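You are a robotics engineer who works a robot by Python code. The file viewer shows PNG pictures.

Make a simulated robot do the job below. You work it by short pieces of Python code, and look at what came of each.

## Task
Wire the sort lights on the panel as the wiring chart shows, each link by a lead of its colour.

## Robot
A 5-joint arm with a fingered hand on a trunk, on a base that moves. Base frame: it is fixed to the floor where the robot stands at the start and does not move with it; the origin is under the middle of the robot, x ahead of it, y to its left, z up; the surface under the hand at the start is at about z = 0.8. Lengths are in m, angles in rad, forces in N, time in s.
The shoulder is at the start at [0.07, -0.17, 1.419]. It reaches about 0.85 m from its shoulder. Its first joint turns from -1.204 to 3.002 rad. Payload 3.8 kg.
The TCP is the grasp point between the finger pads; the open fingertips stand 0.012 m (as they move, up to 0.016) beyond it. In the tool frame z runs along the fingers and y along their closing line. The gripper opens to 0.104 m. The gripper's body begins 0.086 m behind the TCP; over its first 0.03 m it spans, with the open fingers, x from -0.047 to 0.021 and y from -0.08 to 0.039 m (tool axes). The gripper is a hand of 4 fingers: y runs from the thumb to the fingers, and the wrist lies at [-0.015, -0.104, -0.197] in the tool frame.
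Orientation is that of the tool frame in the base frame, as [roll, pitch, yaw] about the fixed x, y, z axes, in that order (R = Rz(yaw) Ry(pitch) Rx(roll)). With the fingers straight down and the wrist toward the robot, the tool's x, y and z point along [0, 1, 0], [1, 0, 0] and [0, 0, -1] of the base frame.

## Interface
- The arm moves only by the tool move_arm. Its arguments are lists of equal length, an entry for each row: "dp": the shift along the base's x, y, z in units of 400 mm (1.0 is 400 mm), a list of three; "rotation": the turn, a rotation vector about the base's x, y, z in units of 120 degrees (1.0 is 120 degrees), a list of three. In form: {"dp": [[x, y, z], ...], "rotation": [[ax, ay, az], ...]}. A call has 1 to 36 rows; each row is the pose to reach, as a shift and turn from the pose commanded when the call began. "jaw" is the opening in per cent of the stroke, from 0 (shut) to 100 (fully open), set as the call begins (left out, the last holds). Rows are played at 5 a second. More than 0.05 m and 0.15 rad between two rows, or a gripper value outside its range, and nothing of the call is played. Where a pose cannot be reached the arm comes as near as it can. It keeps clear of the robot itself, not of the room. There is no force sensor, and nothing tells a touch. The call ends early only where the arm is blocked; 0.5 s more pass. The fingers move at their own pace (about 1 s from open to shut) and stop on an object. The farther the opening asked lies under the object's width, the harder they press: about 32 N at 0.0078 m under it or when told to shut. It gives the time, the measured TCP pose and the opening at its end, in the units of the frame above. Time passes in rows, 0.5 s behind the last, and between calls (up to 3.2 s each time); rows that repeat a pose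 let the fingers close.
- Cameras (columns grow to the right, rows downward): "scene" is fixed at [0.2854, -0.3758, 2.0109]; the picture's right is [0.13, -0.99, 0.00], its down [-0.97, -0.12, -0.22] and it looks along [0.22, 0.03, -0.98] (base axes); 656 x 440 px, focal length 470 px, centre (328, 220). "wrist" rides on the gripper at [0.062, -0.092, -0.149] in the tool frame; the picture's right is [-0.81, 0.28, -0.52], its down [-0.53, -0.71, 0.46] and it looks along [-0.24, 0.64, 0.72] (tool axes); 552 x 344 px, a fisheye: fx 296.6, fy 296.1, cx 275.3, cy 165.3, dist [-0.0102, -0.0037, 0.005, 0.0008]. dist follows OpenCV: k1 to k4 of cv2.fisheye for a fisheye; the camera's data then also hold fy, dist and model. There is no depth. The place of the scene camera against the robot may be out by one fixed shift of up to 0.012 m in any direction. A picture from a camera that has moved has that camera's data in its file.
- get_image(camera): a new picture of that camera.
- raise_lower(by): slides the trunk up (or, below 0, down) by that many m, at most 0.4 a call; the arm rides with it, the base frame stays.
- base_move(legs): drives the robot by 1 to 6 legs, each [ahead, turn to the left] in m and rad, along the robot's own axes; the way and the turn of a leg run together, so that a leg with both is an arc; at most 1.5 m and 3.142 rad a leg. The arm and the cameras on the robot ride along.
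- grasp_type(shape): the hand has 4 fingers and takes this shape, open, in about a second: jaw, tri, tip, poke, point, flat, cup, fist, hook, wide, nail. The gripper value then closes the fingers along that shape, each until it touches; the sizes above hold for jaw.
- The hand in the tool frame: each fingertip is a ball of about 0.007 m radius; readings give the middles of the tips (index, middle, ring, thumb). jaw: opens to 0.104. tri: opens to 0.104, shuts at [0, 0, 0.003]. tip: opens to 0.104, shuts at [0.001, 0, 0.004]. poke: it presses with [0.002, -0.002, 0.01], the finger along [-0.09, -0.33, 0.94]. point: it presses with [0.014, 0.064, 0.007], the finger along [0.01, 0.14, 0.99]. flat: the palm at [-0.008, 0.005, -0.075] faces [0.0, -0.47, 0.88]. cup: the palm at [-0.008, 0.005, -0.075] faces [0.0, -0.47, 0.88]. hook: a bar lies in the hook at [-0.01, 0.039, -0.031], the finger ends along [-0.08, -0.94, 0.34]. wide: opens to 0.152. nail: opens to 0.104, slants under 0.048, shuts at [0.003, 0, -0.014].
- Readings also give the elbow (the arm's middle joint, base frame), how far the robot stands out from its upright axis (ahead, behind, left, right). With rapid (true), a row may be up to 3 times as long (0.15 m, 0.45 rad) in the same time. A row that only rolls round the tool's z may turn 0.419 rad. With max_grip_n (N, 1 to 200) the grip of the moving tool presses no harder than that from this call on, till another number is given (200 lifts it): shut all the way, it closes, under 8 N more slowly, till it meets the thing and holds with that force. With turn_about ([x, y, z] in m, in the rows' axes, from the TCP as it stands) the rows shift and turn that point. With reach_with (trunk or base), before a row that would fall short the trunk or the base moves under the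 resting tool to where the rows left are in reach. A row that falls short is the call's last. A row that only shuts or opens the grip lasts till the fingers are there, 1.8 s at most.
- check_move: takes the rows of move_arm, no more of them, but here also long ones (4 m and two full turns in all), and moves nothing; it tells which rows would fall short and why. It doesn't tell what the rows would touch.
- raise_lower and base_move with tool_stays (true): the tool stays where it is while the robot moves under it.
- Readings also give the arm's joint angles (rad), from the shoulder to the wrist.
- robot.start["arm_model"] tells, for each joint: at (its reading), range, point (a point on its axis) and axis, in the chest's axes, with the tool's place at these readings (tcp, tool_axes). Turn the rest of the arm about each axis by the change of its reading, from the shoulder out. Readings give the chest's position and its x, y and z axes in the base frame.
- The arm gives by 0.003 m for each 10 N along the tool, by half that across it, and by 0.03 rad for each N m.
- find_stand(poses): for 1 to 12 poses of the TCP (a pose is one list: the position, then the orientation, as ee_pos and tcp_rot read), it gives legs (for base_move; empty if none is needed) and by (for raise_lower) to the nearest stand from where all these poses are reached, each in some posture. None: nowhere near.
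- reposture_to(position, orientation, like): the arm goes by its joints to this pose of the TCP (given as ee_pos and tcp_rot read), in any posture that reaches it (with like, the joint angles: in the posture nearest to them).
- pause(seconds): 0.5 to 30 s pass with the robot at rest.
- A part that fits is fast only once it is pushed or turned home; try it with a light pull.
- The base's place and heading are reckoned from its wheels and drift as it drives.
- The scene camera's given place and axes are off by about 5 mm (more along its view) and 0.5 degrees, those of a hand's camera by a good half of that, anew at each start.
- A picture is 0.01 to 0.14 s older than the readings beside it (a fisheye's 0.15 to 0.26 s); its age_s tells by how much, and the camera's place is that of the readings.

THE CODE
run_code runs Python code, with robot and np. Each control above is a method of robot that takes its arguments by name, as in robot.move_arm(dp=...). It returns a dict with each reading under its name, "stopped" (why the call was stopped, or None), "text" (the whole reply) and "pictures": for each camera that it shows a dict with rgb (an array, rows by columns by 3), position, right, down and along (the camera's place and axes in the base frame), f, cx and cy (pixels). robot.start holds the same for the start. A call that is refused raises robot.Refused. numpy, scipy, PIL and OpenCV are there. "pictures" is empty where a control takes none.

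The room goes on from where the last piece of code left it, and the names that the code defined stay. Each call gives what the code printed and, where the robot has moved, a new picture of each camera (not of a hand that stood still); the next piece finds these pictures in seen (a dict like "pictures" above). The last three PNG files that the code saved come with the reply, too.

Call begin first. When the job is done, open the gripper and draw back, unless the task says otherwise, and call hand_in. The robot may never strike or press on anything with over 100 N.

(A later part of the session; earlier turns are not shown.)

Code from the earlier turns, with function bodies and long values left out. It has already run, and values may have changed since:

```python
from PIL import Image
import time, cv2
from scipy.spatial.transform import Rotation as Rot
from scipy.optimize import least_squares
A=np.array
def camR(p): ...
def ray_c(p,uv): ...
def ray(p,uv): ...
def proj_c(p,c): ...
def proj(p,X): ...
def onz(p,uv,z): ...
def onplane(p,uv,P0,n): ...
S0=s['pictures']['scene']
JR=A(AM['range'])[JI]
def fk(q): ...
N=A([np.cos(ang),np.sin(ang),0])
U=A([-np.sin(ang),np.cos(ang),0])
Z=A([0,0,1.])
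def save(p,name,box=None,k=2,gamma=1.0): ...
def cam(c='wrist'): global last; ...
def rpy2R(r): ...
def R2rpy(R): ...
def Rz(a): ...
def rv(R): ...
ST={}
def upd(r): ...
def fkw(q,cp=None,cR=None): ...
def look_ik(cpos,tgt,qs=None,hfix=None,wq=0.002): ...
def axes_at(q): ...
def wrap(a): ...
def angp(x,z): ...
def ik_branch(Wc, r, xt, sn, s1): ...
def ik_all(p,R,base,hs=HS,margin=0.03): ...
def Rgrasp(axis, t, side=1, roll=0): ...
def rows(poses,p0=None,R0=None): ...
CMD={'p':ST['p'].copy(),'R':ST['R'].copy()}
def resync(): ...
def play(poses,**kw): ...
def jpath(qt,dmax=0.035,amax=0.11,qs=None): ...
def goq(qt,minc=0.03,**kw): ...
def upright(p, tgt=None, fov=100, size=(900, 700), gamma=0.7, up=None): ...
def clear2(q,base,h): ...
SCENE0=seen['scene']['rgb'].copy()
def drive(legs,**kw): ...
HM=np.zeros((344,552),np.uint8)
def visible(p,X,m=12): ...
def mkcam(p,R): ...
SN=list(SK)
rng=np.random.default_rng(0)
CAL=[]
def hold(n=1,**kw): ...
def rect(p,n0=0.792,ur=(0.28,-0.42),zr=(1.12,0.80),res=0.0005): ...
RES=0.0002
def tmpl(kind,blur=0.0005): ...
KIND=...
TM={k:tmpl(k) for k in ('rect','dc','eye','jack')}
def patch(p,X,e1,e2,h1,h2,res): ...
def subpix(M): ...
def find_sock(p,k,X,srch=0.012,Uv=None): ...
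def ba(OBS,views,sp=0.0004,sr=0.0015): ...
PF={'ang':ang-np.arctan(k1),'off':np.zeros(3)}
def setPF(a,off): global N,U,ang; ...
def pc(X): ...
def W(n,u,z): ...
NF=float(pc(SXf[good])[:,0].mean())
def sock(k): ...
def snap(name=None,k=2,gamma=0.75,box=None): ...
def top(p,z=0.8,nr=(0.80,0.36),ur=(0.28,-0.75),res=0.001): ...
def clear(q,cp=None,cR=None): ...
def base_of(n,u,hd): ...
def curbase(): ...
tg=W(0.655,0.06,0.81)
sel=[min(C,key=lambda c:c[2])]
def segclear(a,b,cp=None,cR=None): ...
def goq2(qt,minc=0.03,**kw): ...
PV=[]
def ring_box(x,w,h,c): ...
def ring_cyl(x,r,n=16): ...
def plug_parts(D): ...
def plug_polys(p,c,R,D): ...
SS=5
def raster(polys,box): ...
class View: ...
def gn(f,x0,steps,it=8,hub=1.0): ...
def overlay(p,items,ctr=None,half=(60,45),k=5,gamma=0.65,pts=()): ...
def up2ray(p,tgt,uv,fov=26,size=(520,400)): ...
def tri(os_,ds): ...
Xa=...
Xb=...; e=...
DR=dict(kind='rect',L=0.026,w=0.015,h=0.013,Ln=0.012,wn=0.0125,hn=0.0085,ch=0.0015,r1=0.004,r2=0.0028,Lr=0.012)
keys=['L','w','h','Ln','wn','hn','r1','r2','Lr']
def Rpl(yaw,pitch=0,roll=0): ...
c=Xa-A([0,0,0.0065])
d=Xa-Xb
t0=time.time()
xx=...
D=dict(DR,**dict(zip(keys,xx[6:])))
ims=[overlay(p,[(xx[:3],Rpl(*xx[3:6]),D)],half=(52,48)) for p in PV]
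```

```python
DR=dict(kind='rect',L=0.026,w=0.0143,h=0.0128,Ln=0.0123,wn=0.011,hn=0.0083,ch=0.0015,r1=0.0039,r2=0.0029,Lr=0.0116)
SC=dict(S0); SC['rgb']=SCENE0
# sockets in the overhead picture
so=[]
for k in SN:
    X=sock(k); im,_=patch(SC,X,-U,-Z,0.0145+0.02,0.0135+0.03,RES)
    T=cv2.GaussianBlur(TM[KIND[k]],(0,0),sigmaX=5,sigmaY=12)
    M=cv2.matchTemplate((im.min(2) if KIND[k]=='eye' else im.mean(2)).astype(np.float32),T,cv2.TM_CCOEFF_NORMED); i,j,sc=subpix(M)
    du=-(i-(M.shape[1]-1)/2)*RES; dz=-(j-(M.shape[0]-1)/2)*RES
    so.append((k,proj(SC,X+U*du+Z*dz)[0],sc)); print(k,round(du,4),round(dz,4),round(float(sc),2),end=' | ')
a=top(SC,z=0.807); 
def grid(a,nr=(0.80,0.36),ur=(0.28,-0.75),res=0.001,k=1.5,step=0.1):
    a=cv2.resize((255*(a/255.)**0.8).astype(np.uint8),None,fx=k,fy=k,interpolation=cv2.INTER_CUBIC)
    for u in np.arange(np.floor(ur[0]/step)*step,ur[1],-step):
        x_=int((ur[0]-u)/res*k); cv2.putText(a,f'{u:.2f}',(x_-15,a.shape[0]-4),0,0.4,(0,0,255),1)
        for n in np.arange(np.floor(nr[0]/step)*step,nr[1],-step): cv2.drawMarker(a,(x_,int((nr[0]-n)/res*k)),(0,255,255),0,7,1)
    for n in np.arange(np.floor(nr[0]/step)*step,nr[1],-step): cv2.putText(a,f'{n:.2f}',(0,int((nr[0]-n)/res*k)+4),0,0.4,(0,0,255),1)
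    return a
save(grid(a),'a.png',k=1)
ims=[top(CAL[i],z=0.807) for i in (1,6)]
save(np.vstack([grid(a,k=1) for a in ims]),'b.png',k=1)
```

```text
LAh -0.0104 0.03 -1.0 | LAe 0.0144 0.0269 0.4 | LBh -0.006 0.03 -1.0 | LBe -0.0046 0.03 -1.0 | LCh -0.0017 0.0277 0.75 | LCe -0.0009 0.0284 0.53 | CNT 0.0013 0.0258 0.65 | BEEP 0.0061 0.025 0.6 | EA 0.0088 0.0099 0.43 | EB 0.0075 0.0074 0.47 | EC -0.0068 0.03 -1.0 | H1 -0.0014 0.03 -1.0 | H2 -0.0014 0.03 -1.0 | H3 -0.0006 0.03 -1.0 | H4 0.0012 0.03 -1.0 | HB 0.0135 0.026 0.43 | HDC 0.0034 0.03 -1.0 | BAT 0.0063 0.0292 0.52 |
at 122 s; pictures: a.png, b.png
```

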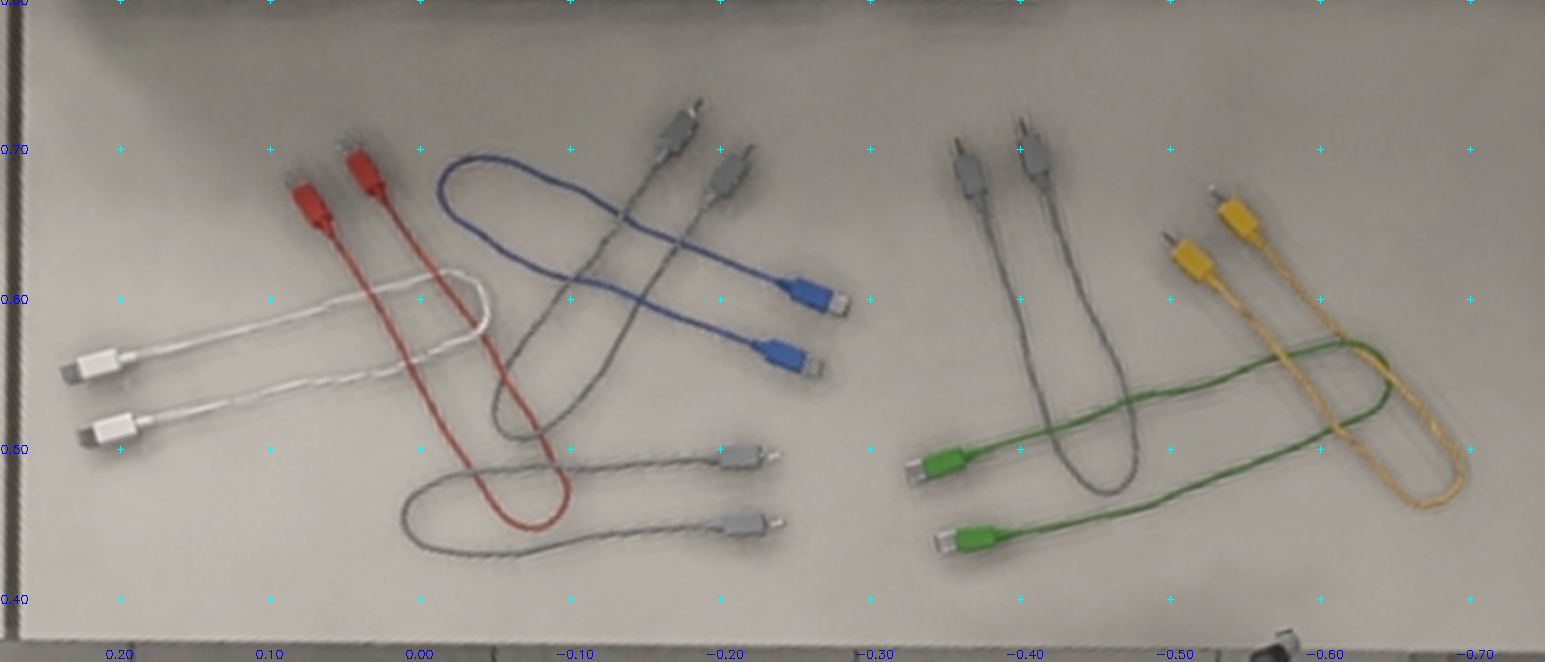

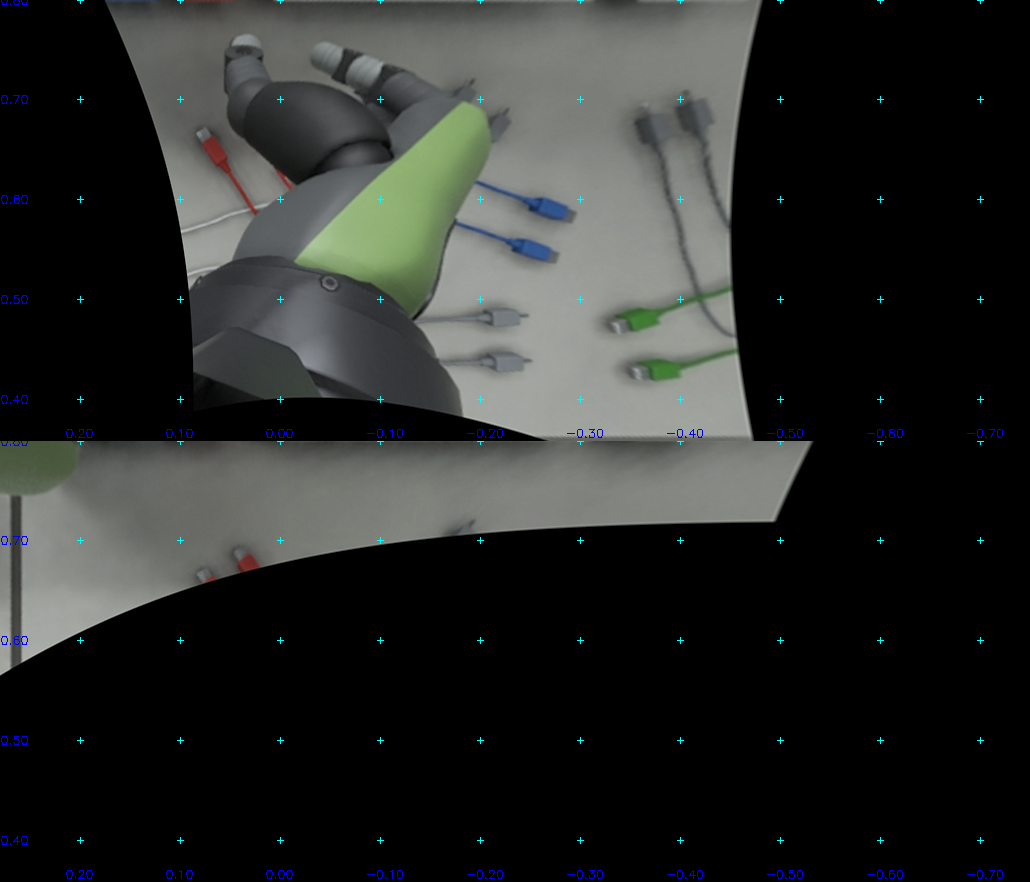

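```python
Bp=np.stack([N,U,Z],1); SCP=dict(pos=Bp.T@S0['position']+A([-0.012,-0.0075,0]),R=Bp.T@camR(S0))
def scene(rgb=None):
    if rgb is None: rgb=robot.get_image(camera='scene')['pictures']['scene']['rgb']
    B=np.stack([N,U,Z],1); M=B@SCP['R']
    return dict(rgb=rgb,position=PF['off']+B@SCP['pos'],right=M[:,0],down=M[:,1],along=M[:,2],f=S0['f'],cx=S0['cx'],cy=S0['cy'])
sc_=scene(); 
for z in (0.1,0.2): print(z,pc(onz(sc_,[(226,300),(240,305),(250,317),(205,295)],z)))
print(pc(ST['cp']))
save(sc_,'a.png',box=(100,260,300,440),k=4,gamma=0.5)
def dirv(psi): return N*np.cos(psi)+U*np.sin(psi)
HS=np.arange(0.95,1.4885,0.008)
def scan(p,R,nb=0.05,hds=np.arange(-30,151,10),ubs=np.arange(-0.6,0.71,0.05),margin=0.08):
    L=[]; u0=pc(p)[0,1]
    for hd in hds:
        for ub in ubs:
            b=base_of(nb,u0+ub,np.radians(hd))
            for h,q in ik_all(p,R,b,HS,margin):
                if q[0]<1.2 and min(clear2(q,b,h)[1:2])>-1: L.append((hd,round(float(ub),2),round(float(h),2),q))
    return L
for t in (30,35,40):
  for z in (0.857,1.017):
    L=scan(W(NF-0.013,0,z),Rgrasp(N,np.radians(t)))
    print(t,z,' '.join(f"({hd},{ub},h{h},q6 {q[4]:.2f},e{q[2]:.1f})" for hd,ub,h,q in L))
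```

```text
0.1 [[ 0.3147  0.079   0.1   ]
 [ 0.3102  0.0189  0.1   ]
 [ 0.2754 -0.0335  0.1   ]
 [ 0.312   0.1666  0.1   ]]
0.2 [[ 0.315   0.0569  0.2   ]
 [ 0.3107 -0.0001  0.2   ]
 [ 0.2777 -0.0497  0.2   ]
 [ 0.3124  0.1399  0.2   ]]
[[0.0594 0.1473 1.4196]]
30 0.857 (20,0.4,h0.96,q6 1.53,e1.4) (20,0.4,h1.19,q6 1.88,e1.3) (20,0.45,h1.25,q6 1.88,e1.0) (20,0.5,h1.28,q6 1.81,e0.7) (20,0.55,h1.27,q6 1.66,e0.4) (30,0.25,h1.12,q6 2.01,e1.6) (30,0.3,h1.24,q6 2.15,e1.4) (30,0.35,h1.3,q6 2.17,e1.2) (30,0.4,h1.34,q6 2.14,e0.9) (30,0.45,h1.35,q6 2.06,e0.6) (30,0.5,h1.34,q6 1.88,e0.2) (40,0.2,h1.27,q6 2.35,e1.4) (40,0.25,h1.33,q6 2.39,e1.2) (40,0.3,h1.37,q6 2.39,e1.0) (40,0.35,h1.39,q6 2.36,e0.8) (40,0.4,h1.4,q6 2.27,e0.5) (50,0.1,h1.29,q6 2.50,e1.4) (50,0.15,h1.35,q6 2.55,e1.2) (50,0.2,h1.39,q6 2.57,e1.1) (50,0.25,h1.42,q6 2.56,e0.8) (50,0.3,h1.44,q6 2.53,e0.6) (50,0.35,h1.43,q6 2.43,e0.2) (60,0.0,h1.31,q6 2.61,e1.3) (60,0.05,h1.37,q6 2.67,e1.2) (60,0.1,h1.41,q6 2.69,e1.0) (60,0.15,h1.44,q6 2.70,e0.8) (60,0.2,h1.46,q6 2.69,e0.6) (60,0.25,h1.46,q6 2.64,e0.3) (70,-0.1,h1.32,q6 2.69,e1.2) (70,-0.05,h1.39,q6 2.75,e1.0) (70,0.0,h1.43,q6 2.78,e0.8) (70,0.05,h1.46,q6 2.79,e0.6) (70,0.1,h1.48,q6 2.78,e0.4) (70,0.15,h1.48,q6 2.75,e0.2) (80,-0.2,h1.32,q6 2.73,e0.9) (80,-0.15,h1.39,q6 2.79,e0.7) (80,-0.1,h1.43,q6 2.81,e0.5) (80,-0.05,h1.46,q6 2.82,e0.4) (80,0.0,h1.47,q6 2.81,e0.2) (90,-0.3,h1.28,q6 2.71,e0.7) (90,-0.25,h1.36,q6 2.77,e0.4) (90,-0.2,h1.4,q6 2.80,e0.2) (100,-0.35,h1.27,q6 2.69,e0.3) (110,-0.4,h1.18,q6 2.59,e0.2)
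30 1.017 (20,0.4,h1.12,q6 1.53,e1.4) (20,0.4,h1.35,q6 1.88,e1.3) (20,0.45,h1.07,q6 1.40,e1.3) (20,0.45,h1.41,q6 1.88,e1.0) (20,0.5,h1.06,q6 1.31,e1.1) (20,0.5,h1.44,q6 1.81,e0.7) (20,0.55,h1.06,q6 1.24,e0.9) (20,0.55,h1.43,q6 1.66,e0.4) (30,0.25,h1.28,q6 2.01,e1.6) (30,0.3,h1.4,q6 2.15,e1.4) (30,0.35,h1.46,q6 2.17,e1.2) (30,0.45,h0.99,q6 1.28,e1.2) (40,0.2,h1.43,q6 2.35,e1.4) (50,0.1,h1.45,q6 2.50,e1.4) (60,0.0,h1.47,q6 2.61,e1.3) (70,-0.1,h1.48,q6 2.69,e1.2) (80,-0.2,h1.48,q6 2.73,e0.9) (90,-0.3,h1.44,q6 2.71,e0.7) (100,-0.35,h1.43,q6 2.69,e0.3) (110,-0.4,h1.34,q6 2.59,e0.2) (130,-0.35,h0.99,q6 2.06,e0.2)
35 0.857 (10,0.55,h0.97,q6 1.38,e1.0) (10,0.55,h1.16,q6 1.60,e0.9) (10,0.6,h0.98,q6 1.30,e0.8) (10,0.6,h1.16,q6 1.48,e0.5) (20,0.4,h1.19,q6 1.97,e1.4) (20,0.45,h1.24,q6 1.98,e1.1) (20,0.5,h1.28,q6 1.93,e0.8) (20,0.55,h1.28,q6 1.77,e0.4) (30,0.25,h1.11,q6 2.10,e1.7) (30,0.3,h1.22,q6 2.24,e1.5) (30,0.35,h1.28,q6 2.28,e1.3) (30,0.4,h1.32,q6 2.27,e1.0) (30,0.45,h1.34,q6 2.21,e0.8) (30,0.5,h1.34,q6 2.05,e0.3) (40,0.2,h1.24,q6 2.44,e1.6) (40,0.25,h1.3,q6 2.50,e1.4) (40,0.3,h1.34,q6 2.52,e1.2) (40,0.35,h1.37,q6 2.51,e1.0) (40,0.4,h1.38,q6 2.45,e0.7) (40,0.45,h1.38,q6 2.31,e0.3) (50,0.1,h1.26,q6 2.58,e1.6) (50,0.15,h1.32,q6 2.65,e1.4) (50,0.2,h1.36,q6 2.69,e1.2) (50,0.25,h1.39,q6 2.70,e1.0) (50,0.3,h1.41,q6 2.69,e0.8) (50,0.35,h1.42,q6 2.65,e0.6) (50,0.4,h1.41,q6 2.50,e0.2) (60,0.0,h1.27,q6 2.68,e1.5) (60,0.05,h1.34,q6 2.76,e1.3) (60,0.1,h1.38,q6 2.80,e1.2) (60,0.15,h1.41,q6 2.83,e1.0) (60,0.2,h1.43,q6 2.84,e0.8) (60,0.25,h1.45,q6 2.83,e0.6) (60,0.3,h1.45,q6 2.78,e0.4) (70,-0.1,h1.29,q6 2.76,e1.3) (70,-0.05,h1.35,q6 2.83,e1.2) (70,0.0,h1.4,q6 2.88,e1.0) (70,0.05,h1.43,q6 2.91,e0.9) (70,0.2,h1.47,q6 2.91,e0.3) (80,-0.2,h1.29,q6 2.80,e1.1) (80,-0.15,h1.37,q6 2.88,e0.9) (90,-0.3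,h1.26,q6 2.79,e0.8) (90,-0.25,h1.35,q6 2.87,e0.6) (90,-0.2,h1.4,q6 2.92,e0.4) (100,-0.35,h1.27,q6 2.79,e0.4) (100,-0.3,h1.34,q6 2.85,e0.2) (110,-0.4,h1.21,q6 2.71,e0.2)
35 1.017 (10,0.55,h1.13,q6 1.38,e1.0) (10,0.55,h1.32,q6 1.60,e0.9) (10,0.6,h1.14,q6 1.30,e0.8) (10,0.6,h1.32,q6 1.48,e0.5) (20,0.4,h1.07,q6 1.54,e1.5) (20,0.4,h1.35,q6 1.97,e1.4) (20,0.45,h1.03,q6 1.41,e1.3) (20,0.45,h1.4,q6 1.98,e1.1) (20,0.5,h1.02,q6 1.32,e1.2) (20,0.5,h1.44,q6 1.93,e0.8) (20,0.55,h1.44,q6 1.77,e0.4) (30,0.25,h1.27,q6 2.10,e1.7) (30,0.3,h1.38,q6 2.24,e1.5) (30,0.35,h1.44,q6 2.28,e1.3) (30,0.4,h1.48,q6 2.27,e1.0) (40,0.2,h1.4,q6 2.44,e1.6) (40,0.25,h1.46,q6 2.50,e1.4) (50,0.1,h1.42,q6 2.58,e1.6) (50,0.15,h1.48,q6 2.65,e1.4) (60,0.0,h1.43,q6 2.68,e1.5) (70,-0.1,h1.45,q6 2.76,e1.3) (80,-0.2,h1.45,q6 2.80,e1.1) (90,-0.3,h1.42,q6 2.79,e0.8) (100,-0.35,h1.43,q6 2.79,e0.4) (110,-0.4,h1.37,q6 2.71,e0.2) (130,-0.4,h1.03,q6 2.23,e0.1)
40 0.857 (10,0.5,h1.11,q6 1.73,e1.2) (10,0.55,h1.18,q6 1.71,e0.9) (10,0.6,h1.19,q6 1.58,e0.5) (10,0.65,h1.09,q6 1.30,e0.2) (20,0.35,h0.99,q6 1.80,e1.7) (20,0.35,h1.05,q6 1.91,e1.6) (20,0.4,h1.17,q6 2.07,e1.4) (20,0.45,h1.23,q6 2.09,e1.2) (20,0.5,h1.26,q6 2.04,e0.9) (20,0.55,h1.28,q6 1.91,e0.5) (30,0.25,h1.1,q6 2.18,e1.8) (30,0.3,h1.2,q6 2.34,e1.6) (30,0.35,h1.25,q6 2.39,e1.4) (30,0.4,h1.29,q6 2.40,e1.2) (30,0.45,h1.32,q6 2.36,e0.9) (30,0.5,h1.33,q6 2.24,e0.6) (40,0.2,h1.22,q6 2.53,e1.6) (40,0.25,h1.27,q6 2.61,e1.5) (40,0.3,h1.31,q6 2.65,e1.3) (40,0.35,h1.34,q6 2.66,e1.1) (40,0.4,h1.36,q6 2.63,e0.9) (40,0.45,h1.37,q6 2.55,e0.6) (50,0.1,h1.23,q6 2.66,e1.7) (50,0.15,h1.29,q6 2.75,e1.5) (50,0.2,h1.33,q6 2.81,e1.4) (50,0.25,h1.36,q6 2.84,e1.2) (50,0.3,h1.38,q6 2.86,e1.0) (50,0.35,h1.39,q6 2.85,e0.8) (50,0.4,h1.4,q6 2.79,e0.6) (60,0.0,h1.24,q6 2.75,e1.6) (60,0.05,h1.3,q6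 2.85,e1.5) (60,0.1,h1.35,q6 2.91,e1.3) (70,-0.1,h1.25,q6 2.82,e1.5) (70,-0.05,h1.32,q6 2.92,e1.3) (80,-0.2,h1.25,q6 2.86,e1.2) (90,-0.3,h1.23,q6 2.85,e1.0) (100,-0.35,h1.27,q6 2.89,e0.5) (110,-0.4,h1.22,q6 2.82,e0.2) (120,-0.45,h0.96,q6 2.48,e0.4) (120,-0.45,h1.08,q6 2.63,e0.2)
40 1.017 (10,0.5,h1.11,q6 1.49,e1.3) (10,0.5,h1.27,q6 1.73,e1.2) (10,0.55,h1.07,q6 1.37,e1.1) (10,0.55,h1.34,q6 1.71,e0.9) (10,0.6,h1.35,q6 1.58,e0.5) (10,0.65,h1.25,q6 1.30,e0.2) (20,0.35,h1.15,q6 1.80,e1.7) (20,0.35,h1.21,q6 1.91,e1.6) (20,0.4,h1.04,q6 1.55,e1.5) (20,0.4,h1.33,q6 2.07,e1.4) (20,0.45,h1.0,q6 1.42,e1.3) (20,0.45,h1.39,q6 2.09,e1.2) (20,0.5,h1.42,q6 2.04,e0.9) (20,0.55,h1.44,q6 1.91,e0.5) (30,0.25,h1.26,q6 2.18,e1.8) (30,0.3,h1.36,q6 2.34,e1.6) (30,0.35,h1.41,q6 2.39,e1.4) (30,0.4,h1.45,q6 2.40,e1.2) (30,0.45,h1.48,q6 2.36,e0.9) (40,0.2,h1.38,q6 2.53,e1.6) (40,0.25,h1.43,q6 2.61,e1.5) (40,0.3,h1.47,q6 2.65,e1.3) (50,0.1,h1.39,q6 2.66,e1.7) (50,0.15,h1.45,q6 2.75,e1.5) (60,0.0,h1.4,q6 2.75,e1.6) (60,0.05,h1.46,q6 2.85,e1.5) (70,-0.1,h1.41,q6 2.82,e1.5) (70,-0.05,h1.48,q6 2.92,e1.3) (80,-0.2,h1.41,q6 2.86,e1.2) (90,-0.3,h1.39,q6 2.85,e1.0) (100,-0.35,h1.43,q6 2.89,e0.5) (110,-0.4,h1.38,q6 2.82,e0.2) (120,-0.45,h1.12,q6 2.48,e0.4) (120,-0.45,h1.24,q6 2.63,e0.2) (130,-0.4,h0.98,q6 2.23,e0.2)
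at 122 s; pictures: a.png
```

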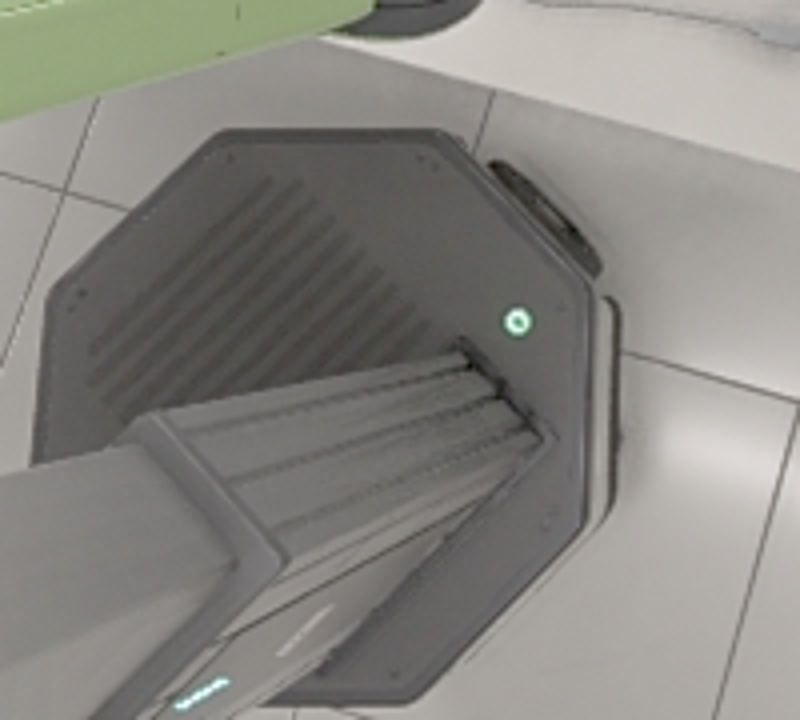

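```python
def multi_ik(fres,n=40,lo=None,hi=None):
    lo=JR[:,0]+.08 if lo is None else lo; hi=JR[:,1]-.08 if hi is None else hi; out=[]
    for i in range(n):
        o=least_squares(fres,rng.uniform(lo,hi),bounds=(lo,hi),max_nfev=60)
        if not any(np.linalg.norm(o.x-b[1])<0.1 for b in out): out.append((o.cost,o.x))
    return sorted(out,key=lambda a:a[0])
tgt=W(0.40,-0.25,1.70); vr=tgt-scene(SCENE0)['position']; vr/=np.linalg.norm(vr)
for sg in (1,-1):
    def fr(q):
        p,R,_=fkw(q); return np.r_[p+R@[0,0,-0.03]-tgt,0.2*(R[:,1]-sg*vr)]
    for cst,q in multi_ik(fr,15)[:3]: print(sg,round(cst,5),np.round(q,2),pc(fkw(q)[2][2:4]).round(2).tolist(),segclear(ST['q'],q))
print(ST['q'])
```

```text
1 0.00501 [2.89 0.97 0.94 1.93 0.8 ] [[0.5, 0.0, 1.61], [0.55, -0.23, 1.77]] -0.009166837827215793
1 0.00915 [ 0.46  2.37  0.11 -1.93 -2.19] [[0.41, -0.06, 1.65], [0.53, -0.24, 1.84]] -0.01886359557651098
1 0.01204 [ 1.62  2.28  1.06  1.93 -0.27] [[0.35, -0.2, 1.44], [0.4, -0.36, 1.67]] -0.012261731473584413
-1 0.0 [ 2.24  1.58  1.12  1.42 -2.77] [[0.53, -0.06, 1.44], [0.58, -0.26, 1.63]] -0.02043740828816583
-1 0.0 [ 2.39  1.47  2.33 -1.58 -0.57] [[0.54, -0.04, 1.46], [0.3, -0.11, 1.61]] 0.0
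-1 2e-05 [1.8  2.05 0.89 1.62 2.92] [[0.43, -0.16, 1.41], [0.52, -0.37, 1.59]] -0.02694437200965622
[-0.565  0.819  0.887  0.895 -1.042]
at 122 s; pictures: none, as the robot has not moved
```

```python
via=A([-0.5,1.45,2.1,-0.3,-0.8]); qt=A([2.39,1.47,2.33,-1.58,-0.57])
print(segclear(ST['q'],via),segclear(via,qt), min(np.linalg.norm(fkw(via+(qt-via)*k)[0]-scene(SCENE0)['position']) for k in np.linspace(0,1,20)))
ok=goq2(via) and goq2(qt,jaw=14)
upd(robot.pause(seconds=0.5)); sc_=scene()
def toolview(sc_,y=0.0,res=0.0002):
    X=ST['p']+ST['R']@[-0.0,y,-0.05]
    im,_=patch(sc_,X,ST['R'][:,0],ST['R'][:,2],0.09,0.075,res); im=(255*(im/255.)**0.55).astype(np.uint8)
    for a in np.arange(-0.08,0.09,0.02):
        cv2.putText(im,f'{a:.2f}',(int((a+0.09)/res)-15,12),0,0.4,(0,0,255),1)
        for b in np.arange(-0.12,0.021,0.02):
            cv2.drawMarker(im,(int((a+0.09)/res),int((b+0.125)/res)),(0,255,255),0,7,1); cv2.putText(im,f'{b:.2f}',(0,int((b+0.125)/res)),0,0.4,(0,0,255),1)
    for t_ in ST['r']['fingertips']: cv2.circle(im,(int((t_[0]+0.09)/res),int((t_[2]+0.125)/res)),int(0.007/res),(255,0,255),1)
    return im
save(toolview(sc_),'a.png',k=1); print(ST['r']['fingertips'])
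```

```text
0.0 0.119445720009618 0.302311751264154
STOP? None err [ 0.2515  0.554  -0.6186] [-2.301   0.5751  0.6467]
time_s: 126.5
ee_pos: [0.6935, 0.3313, 1.1892]
tcp_rot: [-1.614, 0.869, -0.979]
grip_width: 0.0196
shape: tip
fingertips: [[-0.0001, 0.0152, 0.0038], [-0.0085, -0.004, -0.0469], [-0.0247, -0.0066, -0.0554], [-0.0001, -0.0184, 0.0026]]
joint angles: [-0.456, 1.466, 0.0, 2.112, 0.0, -0.333, -0.78]
elbow: [0.5285, -0.1062, 1.3755]
out of reach, approached as far as the arm can: row 1 (row 1: the arm can't take that pose from this posture; short by 0.012 m and 0.017 rad)
joints allow a turn about the tool's z of: [0.0, 0.0]
trunk travel left (down, up): [-0.872, 0.068]
robot x, y, heading: [0.0759, 0.14, 0.925]
stands out: [0.543, 0.272, 0.309, 0.577]
chest position: [0.0769, 0.1367, 1.4198]
chest axes: [[0.6016, 0.7988, -0.0001], [-0.7988, 0.6016, 0.0001], [0.0001, 0.0001, 1.0]]
[[0.001, 0.0119, 0.0025], [-0.0086, -0.004, -0.047], [-0.0247, -0.0066, -0.0554], [0.0001, -0.0153, 0.0022]]
at 127 s; pictures: scene, wrist, a.png
```

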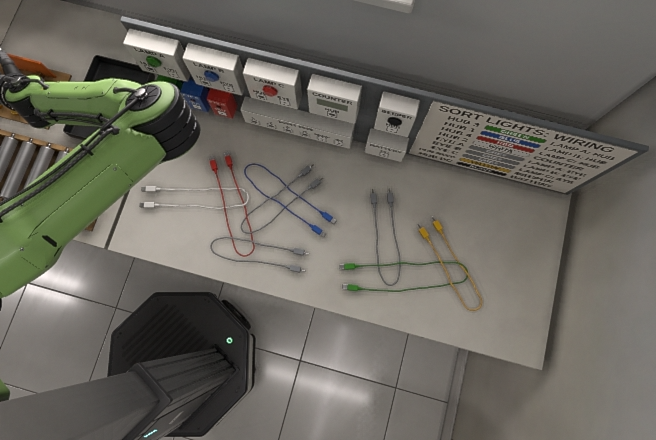

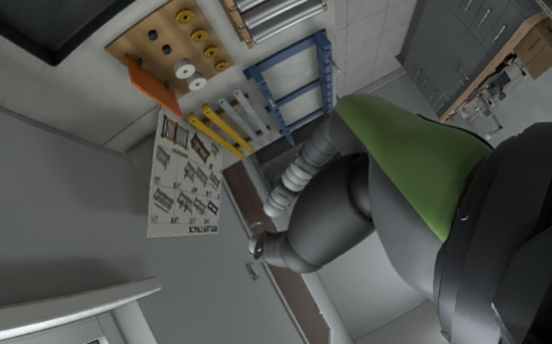

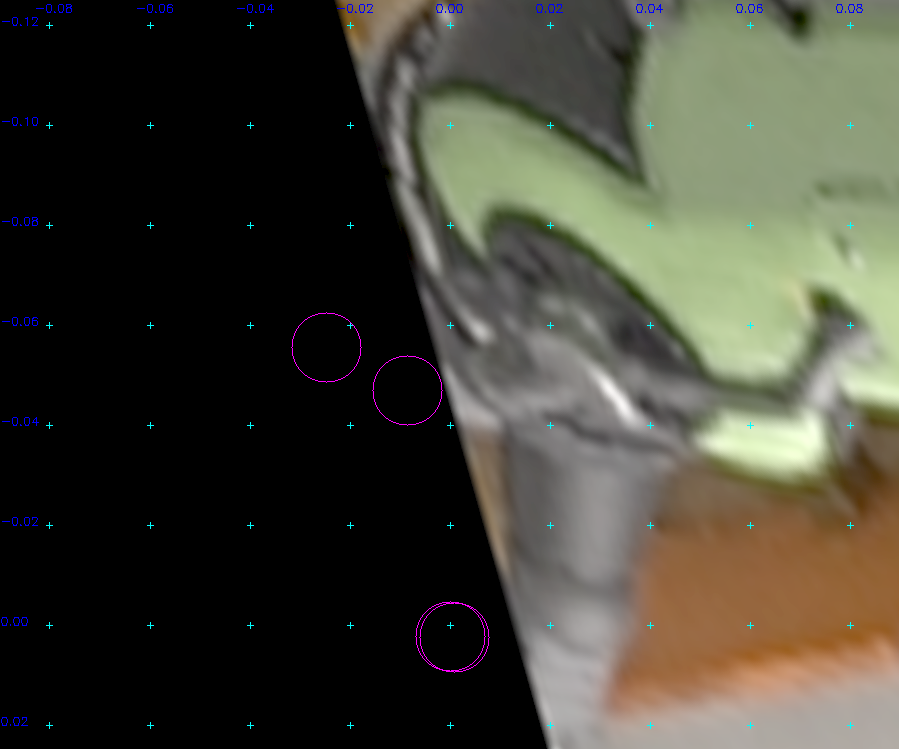

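```python
def chk(poses):
    dp,ro=rows(poses[:36]); return robot.check_move(dp=dp,rotation=ro)
print(ST['p'],fkw(ST['q'])[0],rv(ST['R']@fkw(ST['q'])[1].T))
r=chk(jpath(qt)); print(r['text']); print([k for k in r])
r=chk(jpath(ST['q']+A([0.1,0,0,0,0]),dmax=0.01)); print(r['text'])
r=chk(jpath(ST['q']+A([0.0,0,0,-0.5,0]),dmax=0.03)); print(r['text'])
```

```text
[0.6935 0.3313 1.1892] [0.6948 0.3293 1.1886] [ 0.0008 -0.0004  0.0016]
every row is in reach
fingertips at the last pose, as now bent (base frame): [[0.444, -0.225, 1.816], [0.412, -0.191, 1.791], [0.395, -0.193, 1.786], [0.446, -0.229, 1.789]]
['stopped', 'text', 'every row is in reach', 'fingertips at the last pose, as now bent (base frame)', 'pictures']
every row is in reach
fingertips at the last pose, as now bent (base frame): [[0.708, 0.355, 1.225], [0.67, 0.32, 1.239], [0.658, 0.321, 1.253], [0.718, 0.337, 1.242]]
every row is in reach
fingertips at the last pose, as now bent (base frame): [[0.771, 0.252, 1.176], [0.721, 0.241, 1.192], [0.711, 0.25, 1.204], [0.772, 0.236, 1.197]]
at 127 s; pictures: scene, wrist
```

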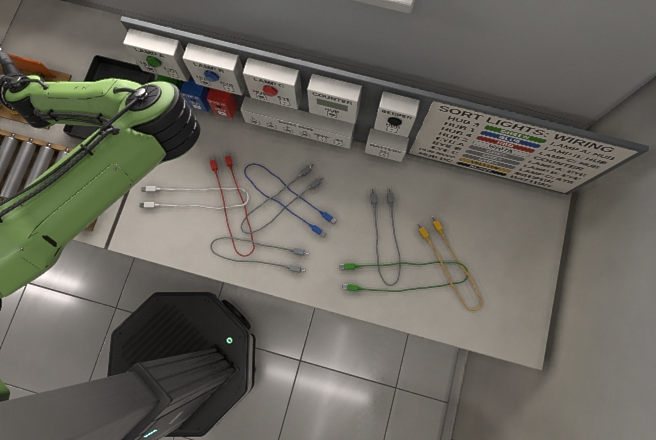

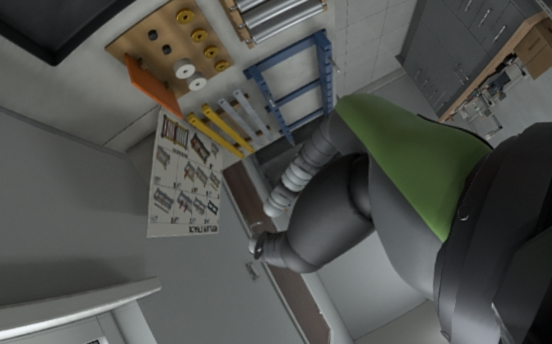

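```python
ok=goq2(qt,jaw=14)
upd(robot.pause(seconds=0.5)); sc_=scene(); save(toolview(sc_),'a.png',k=1); print(ok,ST['q'],ST['r']['fingertips'])
```

```text
STOP? None err [0.082  0.1313 0.0488] [-0.3864  0.1303 -0.0504]
time_s: 133.6
ee_pos: [0.5229, -0.0935, 1.8549]
tcp_rot: [1.109, 0.282, 0.475]
grip_width: 0.0175
shape: tip
fingertips: [[0.0018, 0.0144, 0.0038], [-0.0076, -0.0034, -0.0472], [-0.0247, -0.0066, -0.0554], [-0.0002, -0.0141, 0.0031]]
joint angles: [1.583, 1.492, 0.0, 2.265, 0.0, -1.234, -0.597]
elbow: [0.5406, -0.0914, 1.4481]
out of reach, approached as far as the arm can: row 31 (row 31: the arm can't take that pose from this posture; short by 0.019 m and 0.052 rad)
joints allow a turn about the tool's z of: [0.0, 0.0]
trunk travel left (down, up): [-0.872, 0.068]
robot x, y, heading: [0.0759, 0.14, 0.925]
stands out: [0.272, 0.272, 0.309, 0.579]
chest position: [0.0764, 0.1371, 1.4187]
chest axes: [[0.6017, 0.7987, -0.0002], [-0.7987, 0.6017, 0.0003], [0.0003, 0.0, 1.0]]
False [ 1.583  1.494  2.267 -1.232 -0.599] [[0.0018, 0.0144, 0.0038], [-0.0076, -0.0034, -0.0472], [-0.0247, -0.0066, -0.0554], [-0.0002, -0.0141, 0.0031]]
at 134 s; pictures: scene, wrist, a.png
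```

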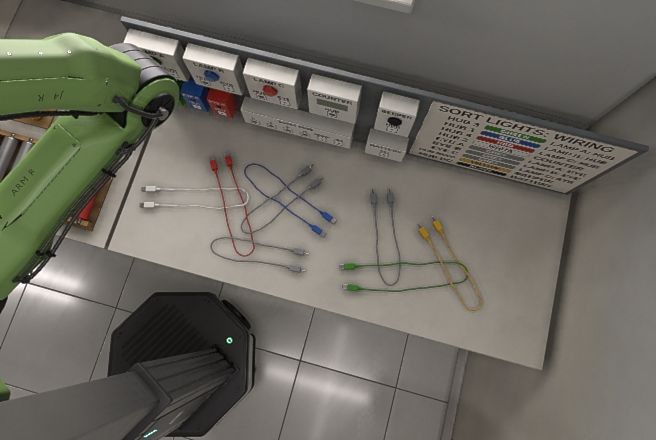

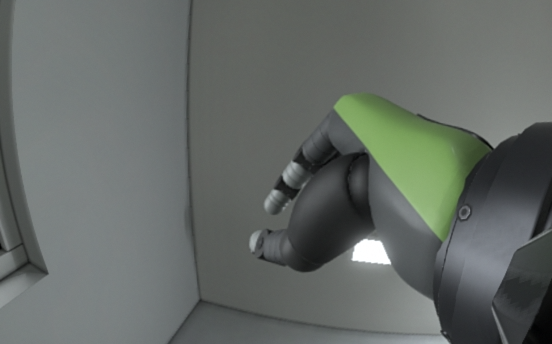

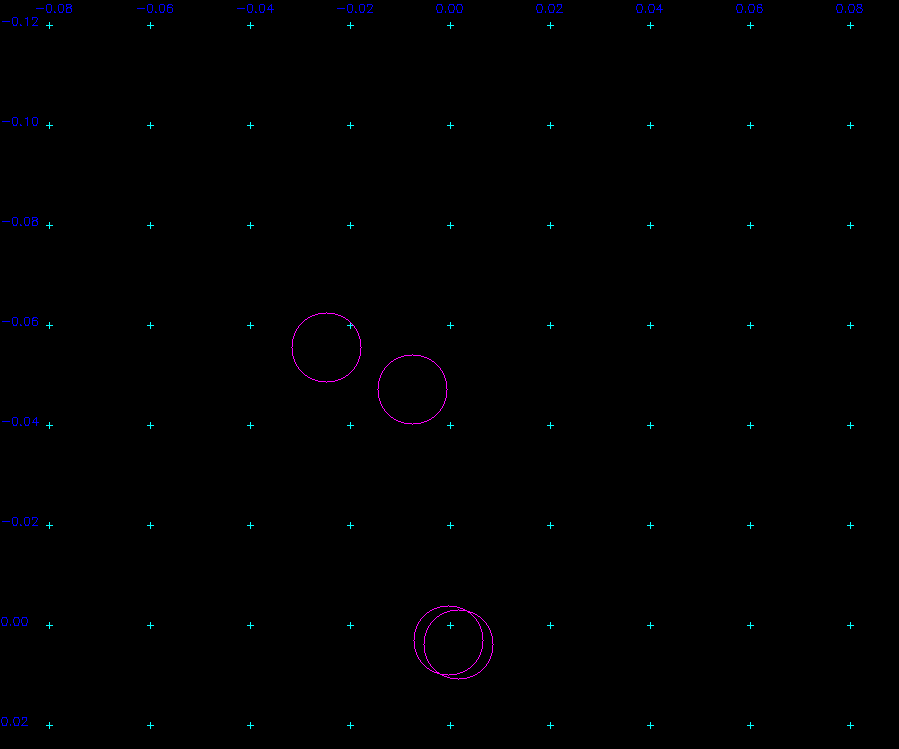

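```python
def play(poses,quiet=False,**kw):
    for i in range(0,len(poses),36):
        ch=poses[i:i+36]; dp,ro=rows(ch)
        r=upd(robot.move_arm(dp=dp,rotation=ro,**kw))
        CMD['p'],CMD['R']=ch[-1][0].copy(),ch[-1][1].copy()
        e=ST['p']-CMD['p']; er=rv(ST['R']@CMD['R'].T); short=[l for l in r['text'].split('\n') if 'reach' in l or 'block' in l]
        ST['err']=e
        if r['stopped'] or short or np.linalg.norm(e)>0.006 or np.linalg.norm(er)>0.04:
            print('STOP?',r['stopped'],'err',e,er,short); ST['why']='stopped' if r['stopped'] else 'short' if short else 'err'; resync(); return False
    return True
def jpath(qt,dmax=0.022,amax=0.075,qs=None):
    qs=ST['q'] if qs is None else qs
    P=[fkw(qs+(qt-qs)*k/8)[:2] for k in range(9)]
    n=int(np.ceil(8.4*max(max(np.linalg.norm(a[0]-b[0])/dmax,np.linalg.norm(rv(a[1]@b[1].T))/amax) for a,b in zip(P,P[1:]))))
    return [fkw(qs+(qt-qs)*k/max(n,1))[:2] for k in range(1,max(n,1)+1)]
_goq2=goq2
def goq2(qt,minc=0.03,**kw):
    for i in range(4):
        ST['why']=None
        if _goq2(qt,minc,**kw): return True
        if ST['why']!='short': return False
    return False
ok=goq2(qt,jaw=14)
upd(robot.pause(seconds=0.5)); sc_=scene(); save(toolview(sc_),'a.png',k=1); print(ok,ST['q'],ST['r']['fingertips'])
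```

```text
True [ 2.398  1.463  2.328 -1.578 -0.576] [[0.0018, 0.0144, 0.0038], [-0.0076, -0.0034, -0.0472], [-0.0247, -0.0066, -0.0554], [-0.0002, -0.0141, 0.0031]]
at 139 s; pictures: scene, wrist, a.png
```

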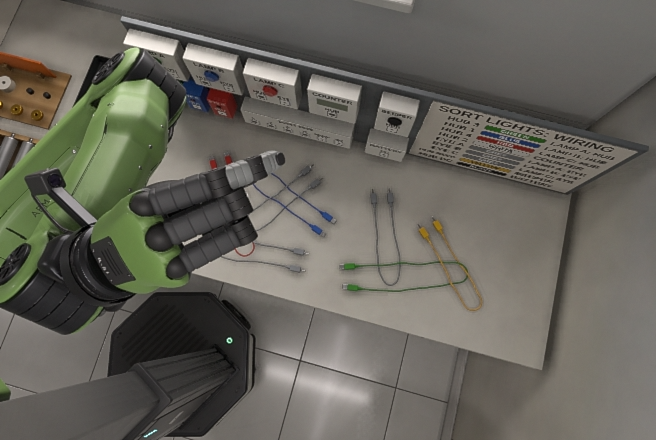

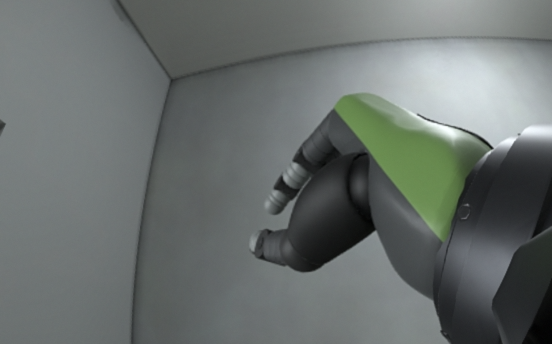

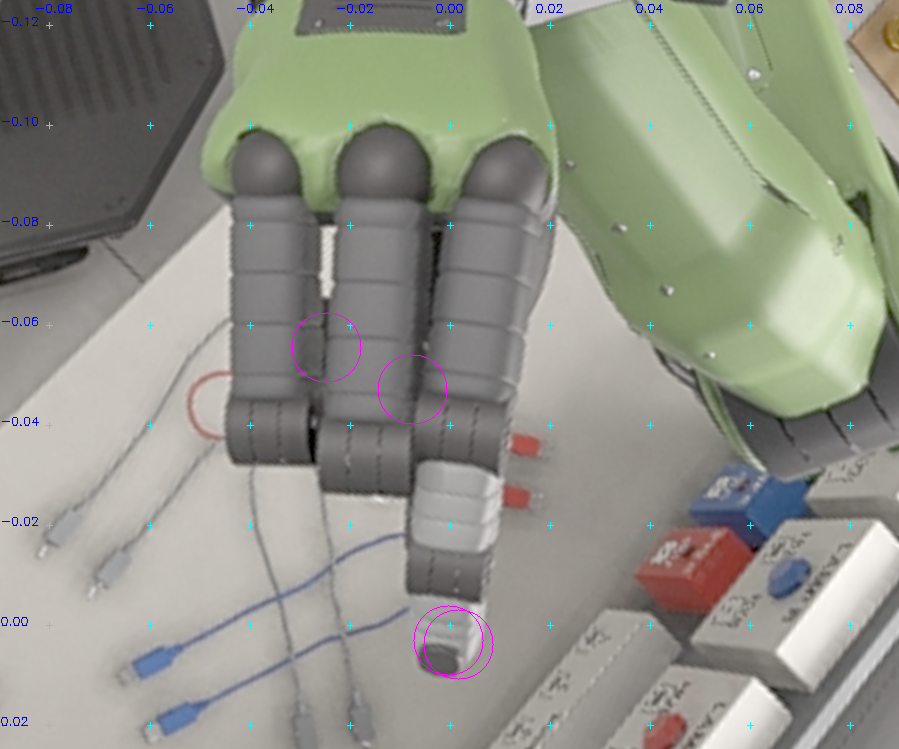

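```python
ok=goq2([-0.5,1.45,2.1,-0.9,0.5]); print(ok,pc(ST['p']))
TILT=np.radians(43)
for n_ in (0.48,0.65):
  for psi in range(-180,180,20):
    L=scan(W(n_,0,0.81),Rgrasp(dirv(np.radians(psi)),TILT),nb=0.06,hds=np.arange(-40,161,20),ubs=np.arange(-0.7,0.71,0.07),margin=0.12)
    L=[l for l in L if l[3][2]>0.4]
    d={}
    for hd,ub,h,q in L: d.setdefault(int(hd),[]).append((ub,h,q))
    print(n_,psi,' '.join(f"{hd}:[{v[0][0]},{v[-1][0]}]q6={v[len(v)//2][2][4]:.1f}" for hd,v in d.items()))
```

```text
True [[0.7085 0.3113 1.1259]]
0.48 -180 20:[0.14,0.14]q6=1.8 40:[0.0,0.0]q6=1.8 60:[-0.21,-0.14]q6=1.8 80:[-0.42,-0.21]q6=1.9 100:[-0.56,-0.21]q6=1.8 120:[-0.63,-0.14]q6=1.7
0.48 -160 40:[0.0,0.0]q6=1.6 60:[-0.14,-0.14]q6=1.8 80:[-0.35,-0.28]q6=1.9 100:[-0.49,-0.35]q6=2.0 120:[-0.56,-0.35]q6=1.8
0.48 -140 60:[-0.14,-0.14]q6=1.6 80:[-0.28,-0.28]q6=1.7 100:[-0.42,-0.42]q6=1.9 120:[-0.49,-0.42]q6=1.7
0.48 -120 80:[-0.28,-0.28]q6=1.5 100:[-0.42,-0.42]q6=1.7
0.48 -100 
0.48 -80 40:[0.21,0.28]q6=-2.6
0.48 -60 40:[0.35,0.42]q6=-2.8 60:[0.07,0.07]q6=-2.5
0.48 -40 0:[0.63,0.7]q6=2.5 40:[0.35,0.49]q6=-2.8 60:[0.21,0.35]q6=-2.6 80:[-0.07,-0.07]q6=-2.5
0.48 -20 -20:[0.7,0.7]q6=1.7 0:[0.49,0.7]q6=2.6 40:[0.35,0.35]q6=-2.7 80:[0.14,0.21]q6=-2.5 100:[-0.28,-0.21]q6=-2.6
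0.48 0 -40:[0.63,0.63]q6=1.1 -20:[0.49,0.63]q6=1.7 0:[0.42,0.63]q6=2.6 100:[0.0,0.0]q6=-2.5 120:[0.07,0.07]q6=-2.3
0.48 20 -40:[0.42,0.42]q6=0.8 -20:[0.35,0.35]q6=1.2 0:[0.56,0.7]q6=2.5 120:[-0.35,-0.14]q6=-2.6 140:[-0.07,-0.07]q6=-2.3
0.48 40 0:[0.28,0.7]q6=2.2 120:[-0.35,-0.28]q6=-2.7 140:[-0.42,-0.28]q6=-2.6
0.48 60 0:[0.28,0.63]q6=2.2 20:[0.28,0.56]q6=1.8 120:[-0.7,-0.63]q6=2.8 140:[-0.49,-0.42]q6=-2.7 160:[-0.42,-0.42]q6=-2.5
0.48 80 0:[0.21,0.56]q6=2.2 20:[-0.21,0.56]q6=1.8 40:[0.28,0.28]q6=1.6 100:[-0.56,-0.49]q6=2.6 120:[-0.7,-0.63]q6=2.8 140:[-0.56,-0.56]q6=-2.8 160:[-0.56,-0.56]q6=-2.6
0.48 100 0:[0.21,0.49]q6=2.1 20:[0.07,0.49]q6=1.8 40:[-0.28,0.35]q6=1.6 60:[-0.35,-0.28]q6=1.4 80:[-0.49,-0.42]q6=1.9 100:[-0.7,-0.56]q6=2.0 120:[-0.7,-0.7]q6=2.5
0.48 120 0:[0.28,0.42]q6=2.1 20:[0.07,0.49]q6=1.8 40:[-0.07,0.42]q6=1.6 60:[-0.21,0.21]q6=1.6 80:[-0.42,-0.28]q6=1.8 100:[-0.7,-0.56]q6=2.8
0.48 140 20:[0.07,0.35]q6=1.8 40:[-0.14,0.07]q6=1.8 60:[-0.28,0.07]q6=1.7 80:[-0.42,0.14]q6=1.6 100:[-0.63,-0.21]q6=1.9 120:[-0.7,-0.56]q6=2.3
0.48 160 20:[0.14,0.21]q6=1.7 40:[-0.07,0.0]q6=1.8 60:[-0.28,-0.07]q6=1.9 80:[-0.42,-0.14]q6=1.9 100:[-0.63,0.0]q6=1.7 120:[-0.7,-0.42]q6=2.1
0.65 -180 60:[-0.14,0.0]q6=1.9 80:[-0.28,-0.07]q6=1.8 100:[-0.42,-0.21]q6=1.9
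0.65 -160 60:[-0.07,-0.07]q6=1.8 80:[-0.21,-0.21]q6=1.8
0.65 -140 
0.65 -120 
0.65 -100 
0.65 -80 
0.65 -60 60:[0.07,0.07]q6=-2.8
0.65 -40 20:[0.49,0.7]q6=2.6 80:[-0.14,-0.14]q6=-2.8
0.65 -20 20:[0.42,0.63]q6=2.6 80:[0.0,0.14]q6=-2.8
0.65 0 0:[0.49,0.63]q6=1.9 20:[0.35,0.56]q6=2.7 40:[0.42,0.7]q6=-2.8 60:[0.21,0.28]q6=-2.7 80:[0.07,0.21]q6=-2.7 100:[-0.14,0.21]q6=-2.7
0.65 20 -40:[0.49,0.49]q6=0.8 -20:[0.42,0.42]q6=1.1 0:[0.35,0.7]q6=-2.7 20:[0.21,0.56]q6=2.4 40:[0.14,0.14]q6=2.9 80:[0.0,0.0]q6=-2.8 100:[-0.14,-0.07]q6=-2.7 120:[-0.14,0.0]q6=-2.6
0.65 40 -20:[0.21,0.21]q6=0.7 0:[0.21,0.21]q6=1.2 20:[0.14,0.63]q6=1.7 40:[0.07,0.07]q6=2.7 60:[-0.07,-0.07]q6=2.9 100:[-0.49,-0.21]q6=-2.8 120:[-0.63,-0.21]q6=-2.8 140:[-0.21,-0.21]q6=-2.5
0.65 60 0:[0.0,0.0]q6=0.7 20:[0.0,0.56]q6=2.3 40:[-0.07,0.0]q6=2.2 60:[-0.21,-0.14]q6=2.6 80:[-0.35,-0.28]q6=2.8 100:[-0.56,-0.49]q6=2.7 120:[-0.7,-0.63]q6=2.7 140:[-0.42,-0.42]q6=-2.7
0.65 80 20:[-0.21,0.49]q6=2.3 40:[-0.21,0.35]q6=1.9 60:[-0.35,-0.21]q6=2.1 80:[-0.49,-0.42]q6=2.1 100:[-0.63,-0.49]q6=2.4 120:[-0.63,-0.63]q6=2.6 140:[-0.56,-0.56]q6=-2.8
0.65 100 20:[0.14,0.42]q6=2.3 40:[-0.49,0.35]q6=2.1 60:[-0.35,0.14]q6=1.9 80:[-0.49,-0.35]q6=1.7
0.65 120 20:[0.21,0.28]q6=2.3 40:[-0.07,0.35]q6=2.1 60:[-0.28,0.21]q6=1.9 80:[-0.42,-0.07]q6=2.0 100:[-0.7,-0.42]q6=2.4 120:[-0.63,-0.63]q6=2.7
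0.65 140 40:[0.0,0.28]q6=2.0 60:[-0.28,0.21]q6=1.9 80:[-0.42,0.0]q6=2.0 100:[-0.56,-0.28]q6=2.2
0.65 160 40:[0.07,0.21]q6=1.9 60:[-0.21,0.14]q6=1.9 80:[-0.35,0.0]q6=1.9 100:[-0.49,-0.21]q6=2.1
at 153 s; pictures: scene, wrist
```

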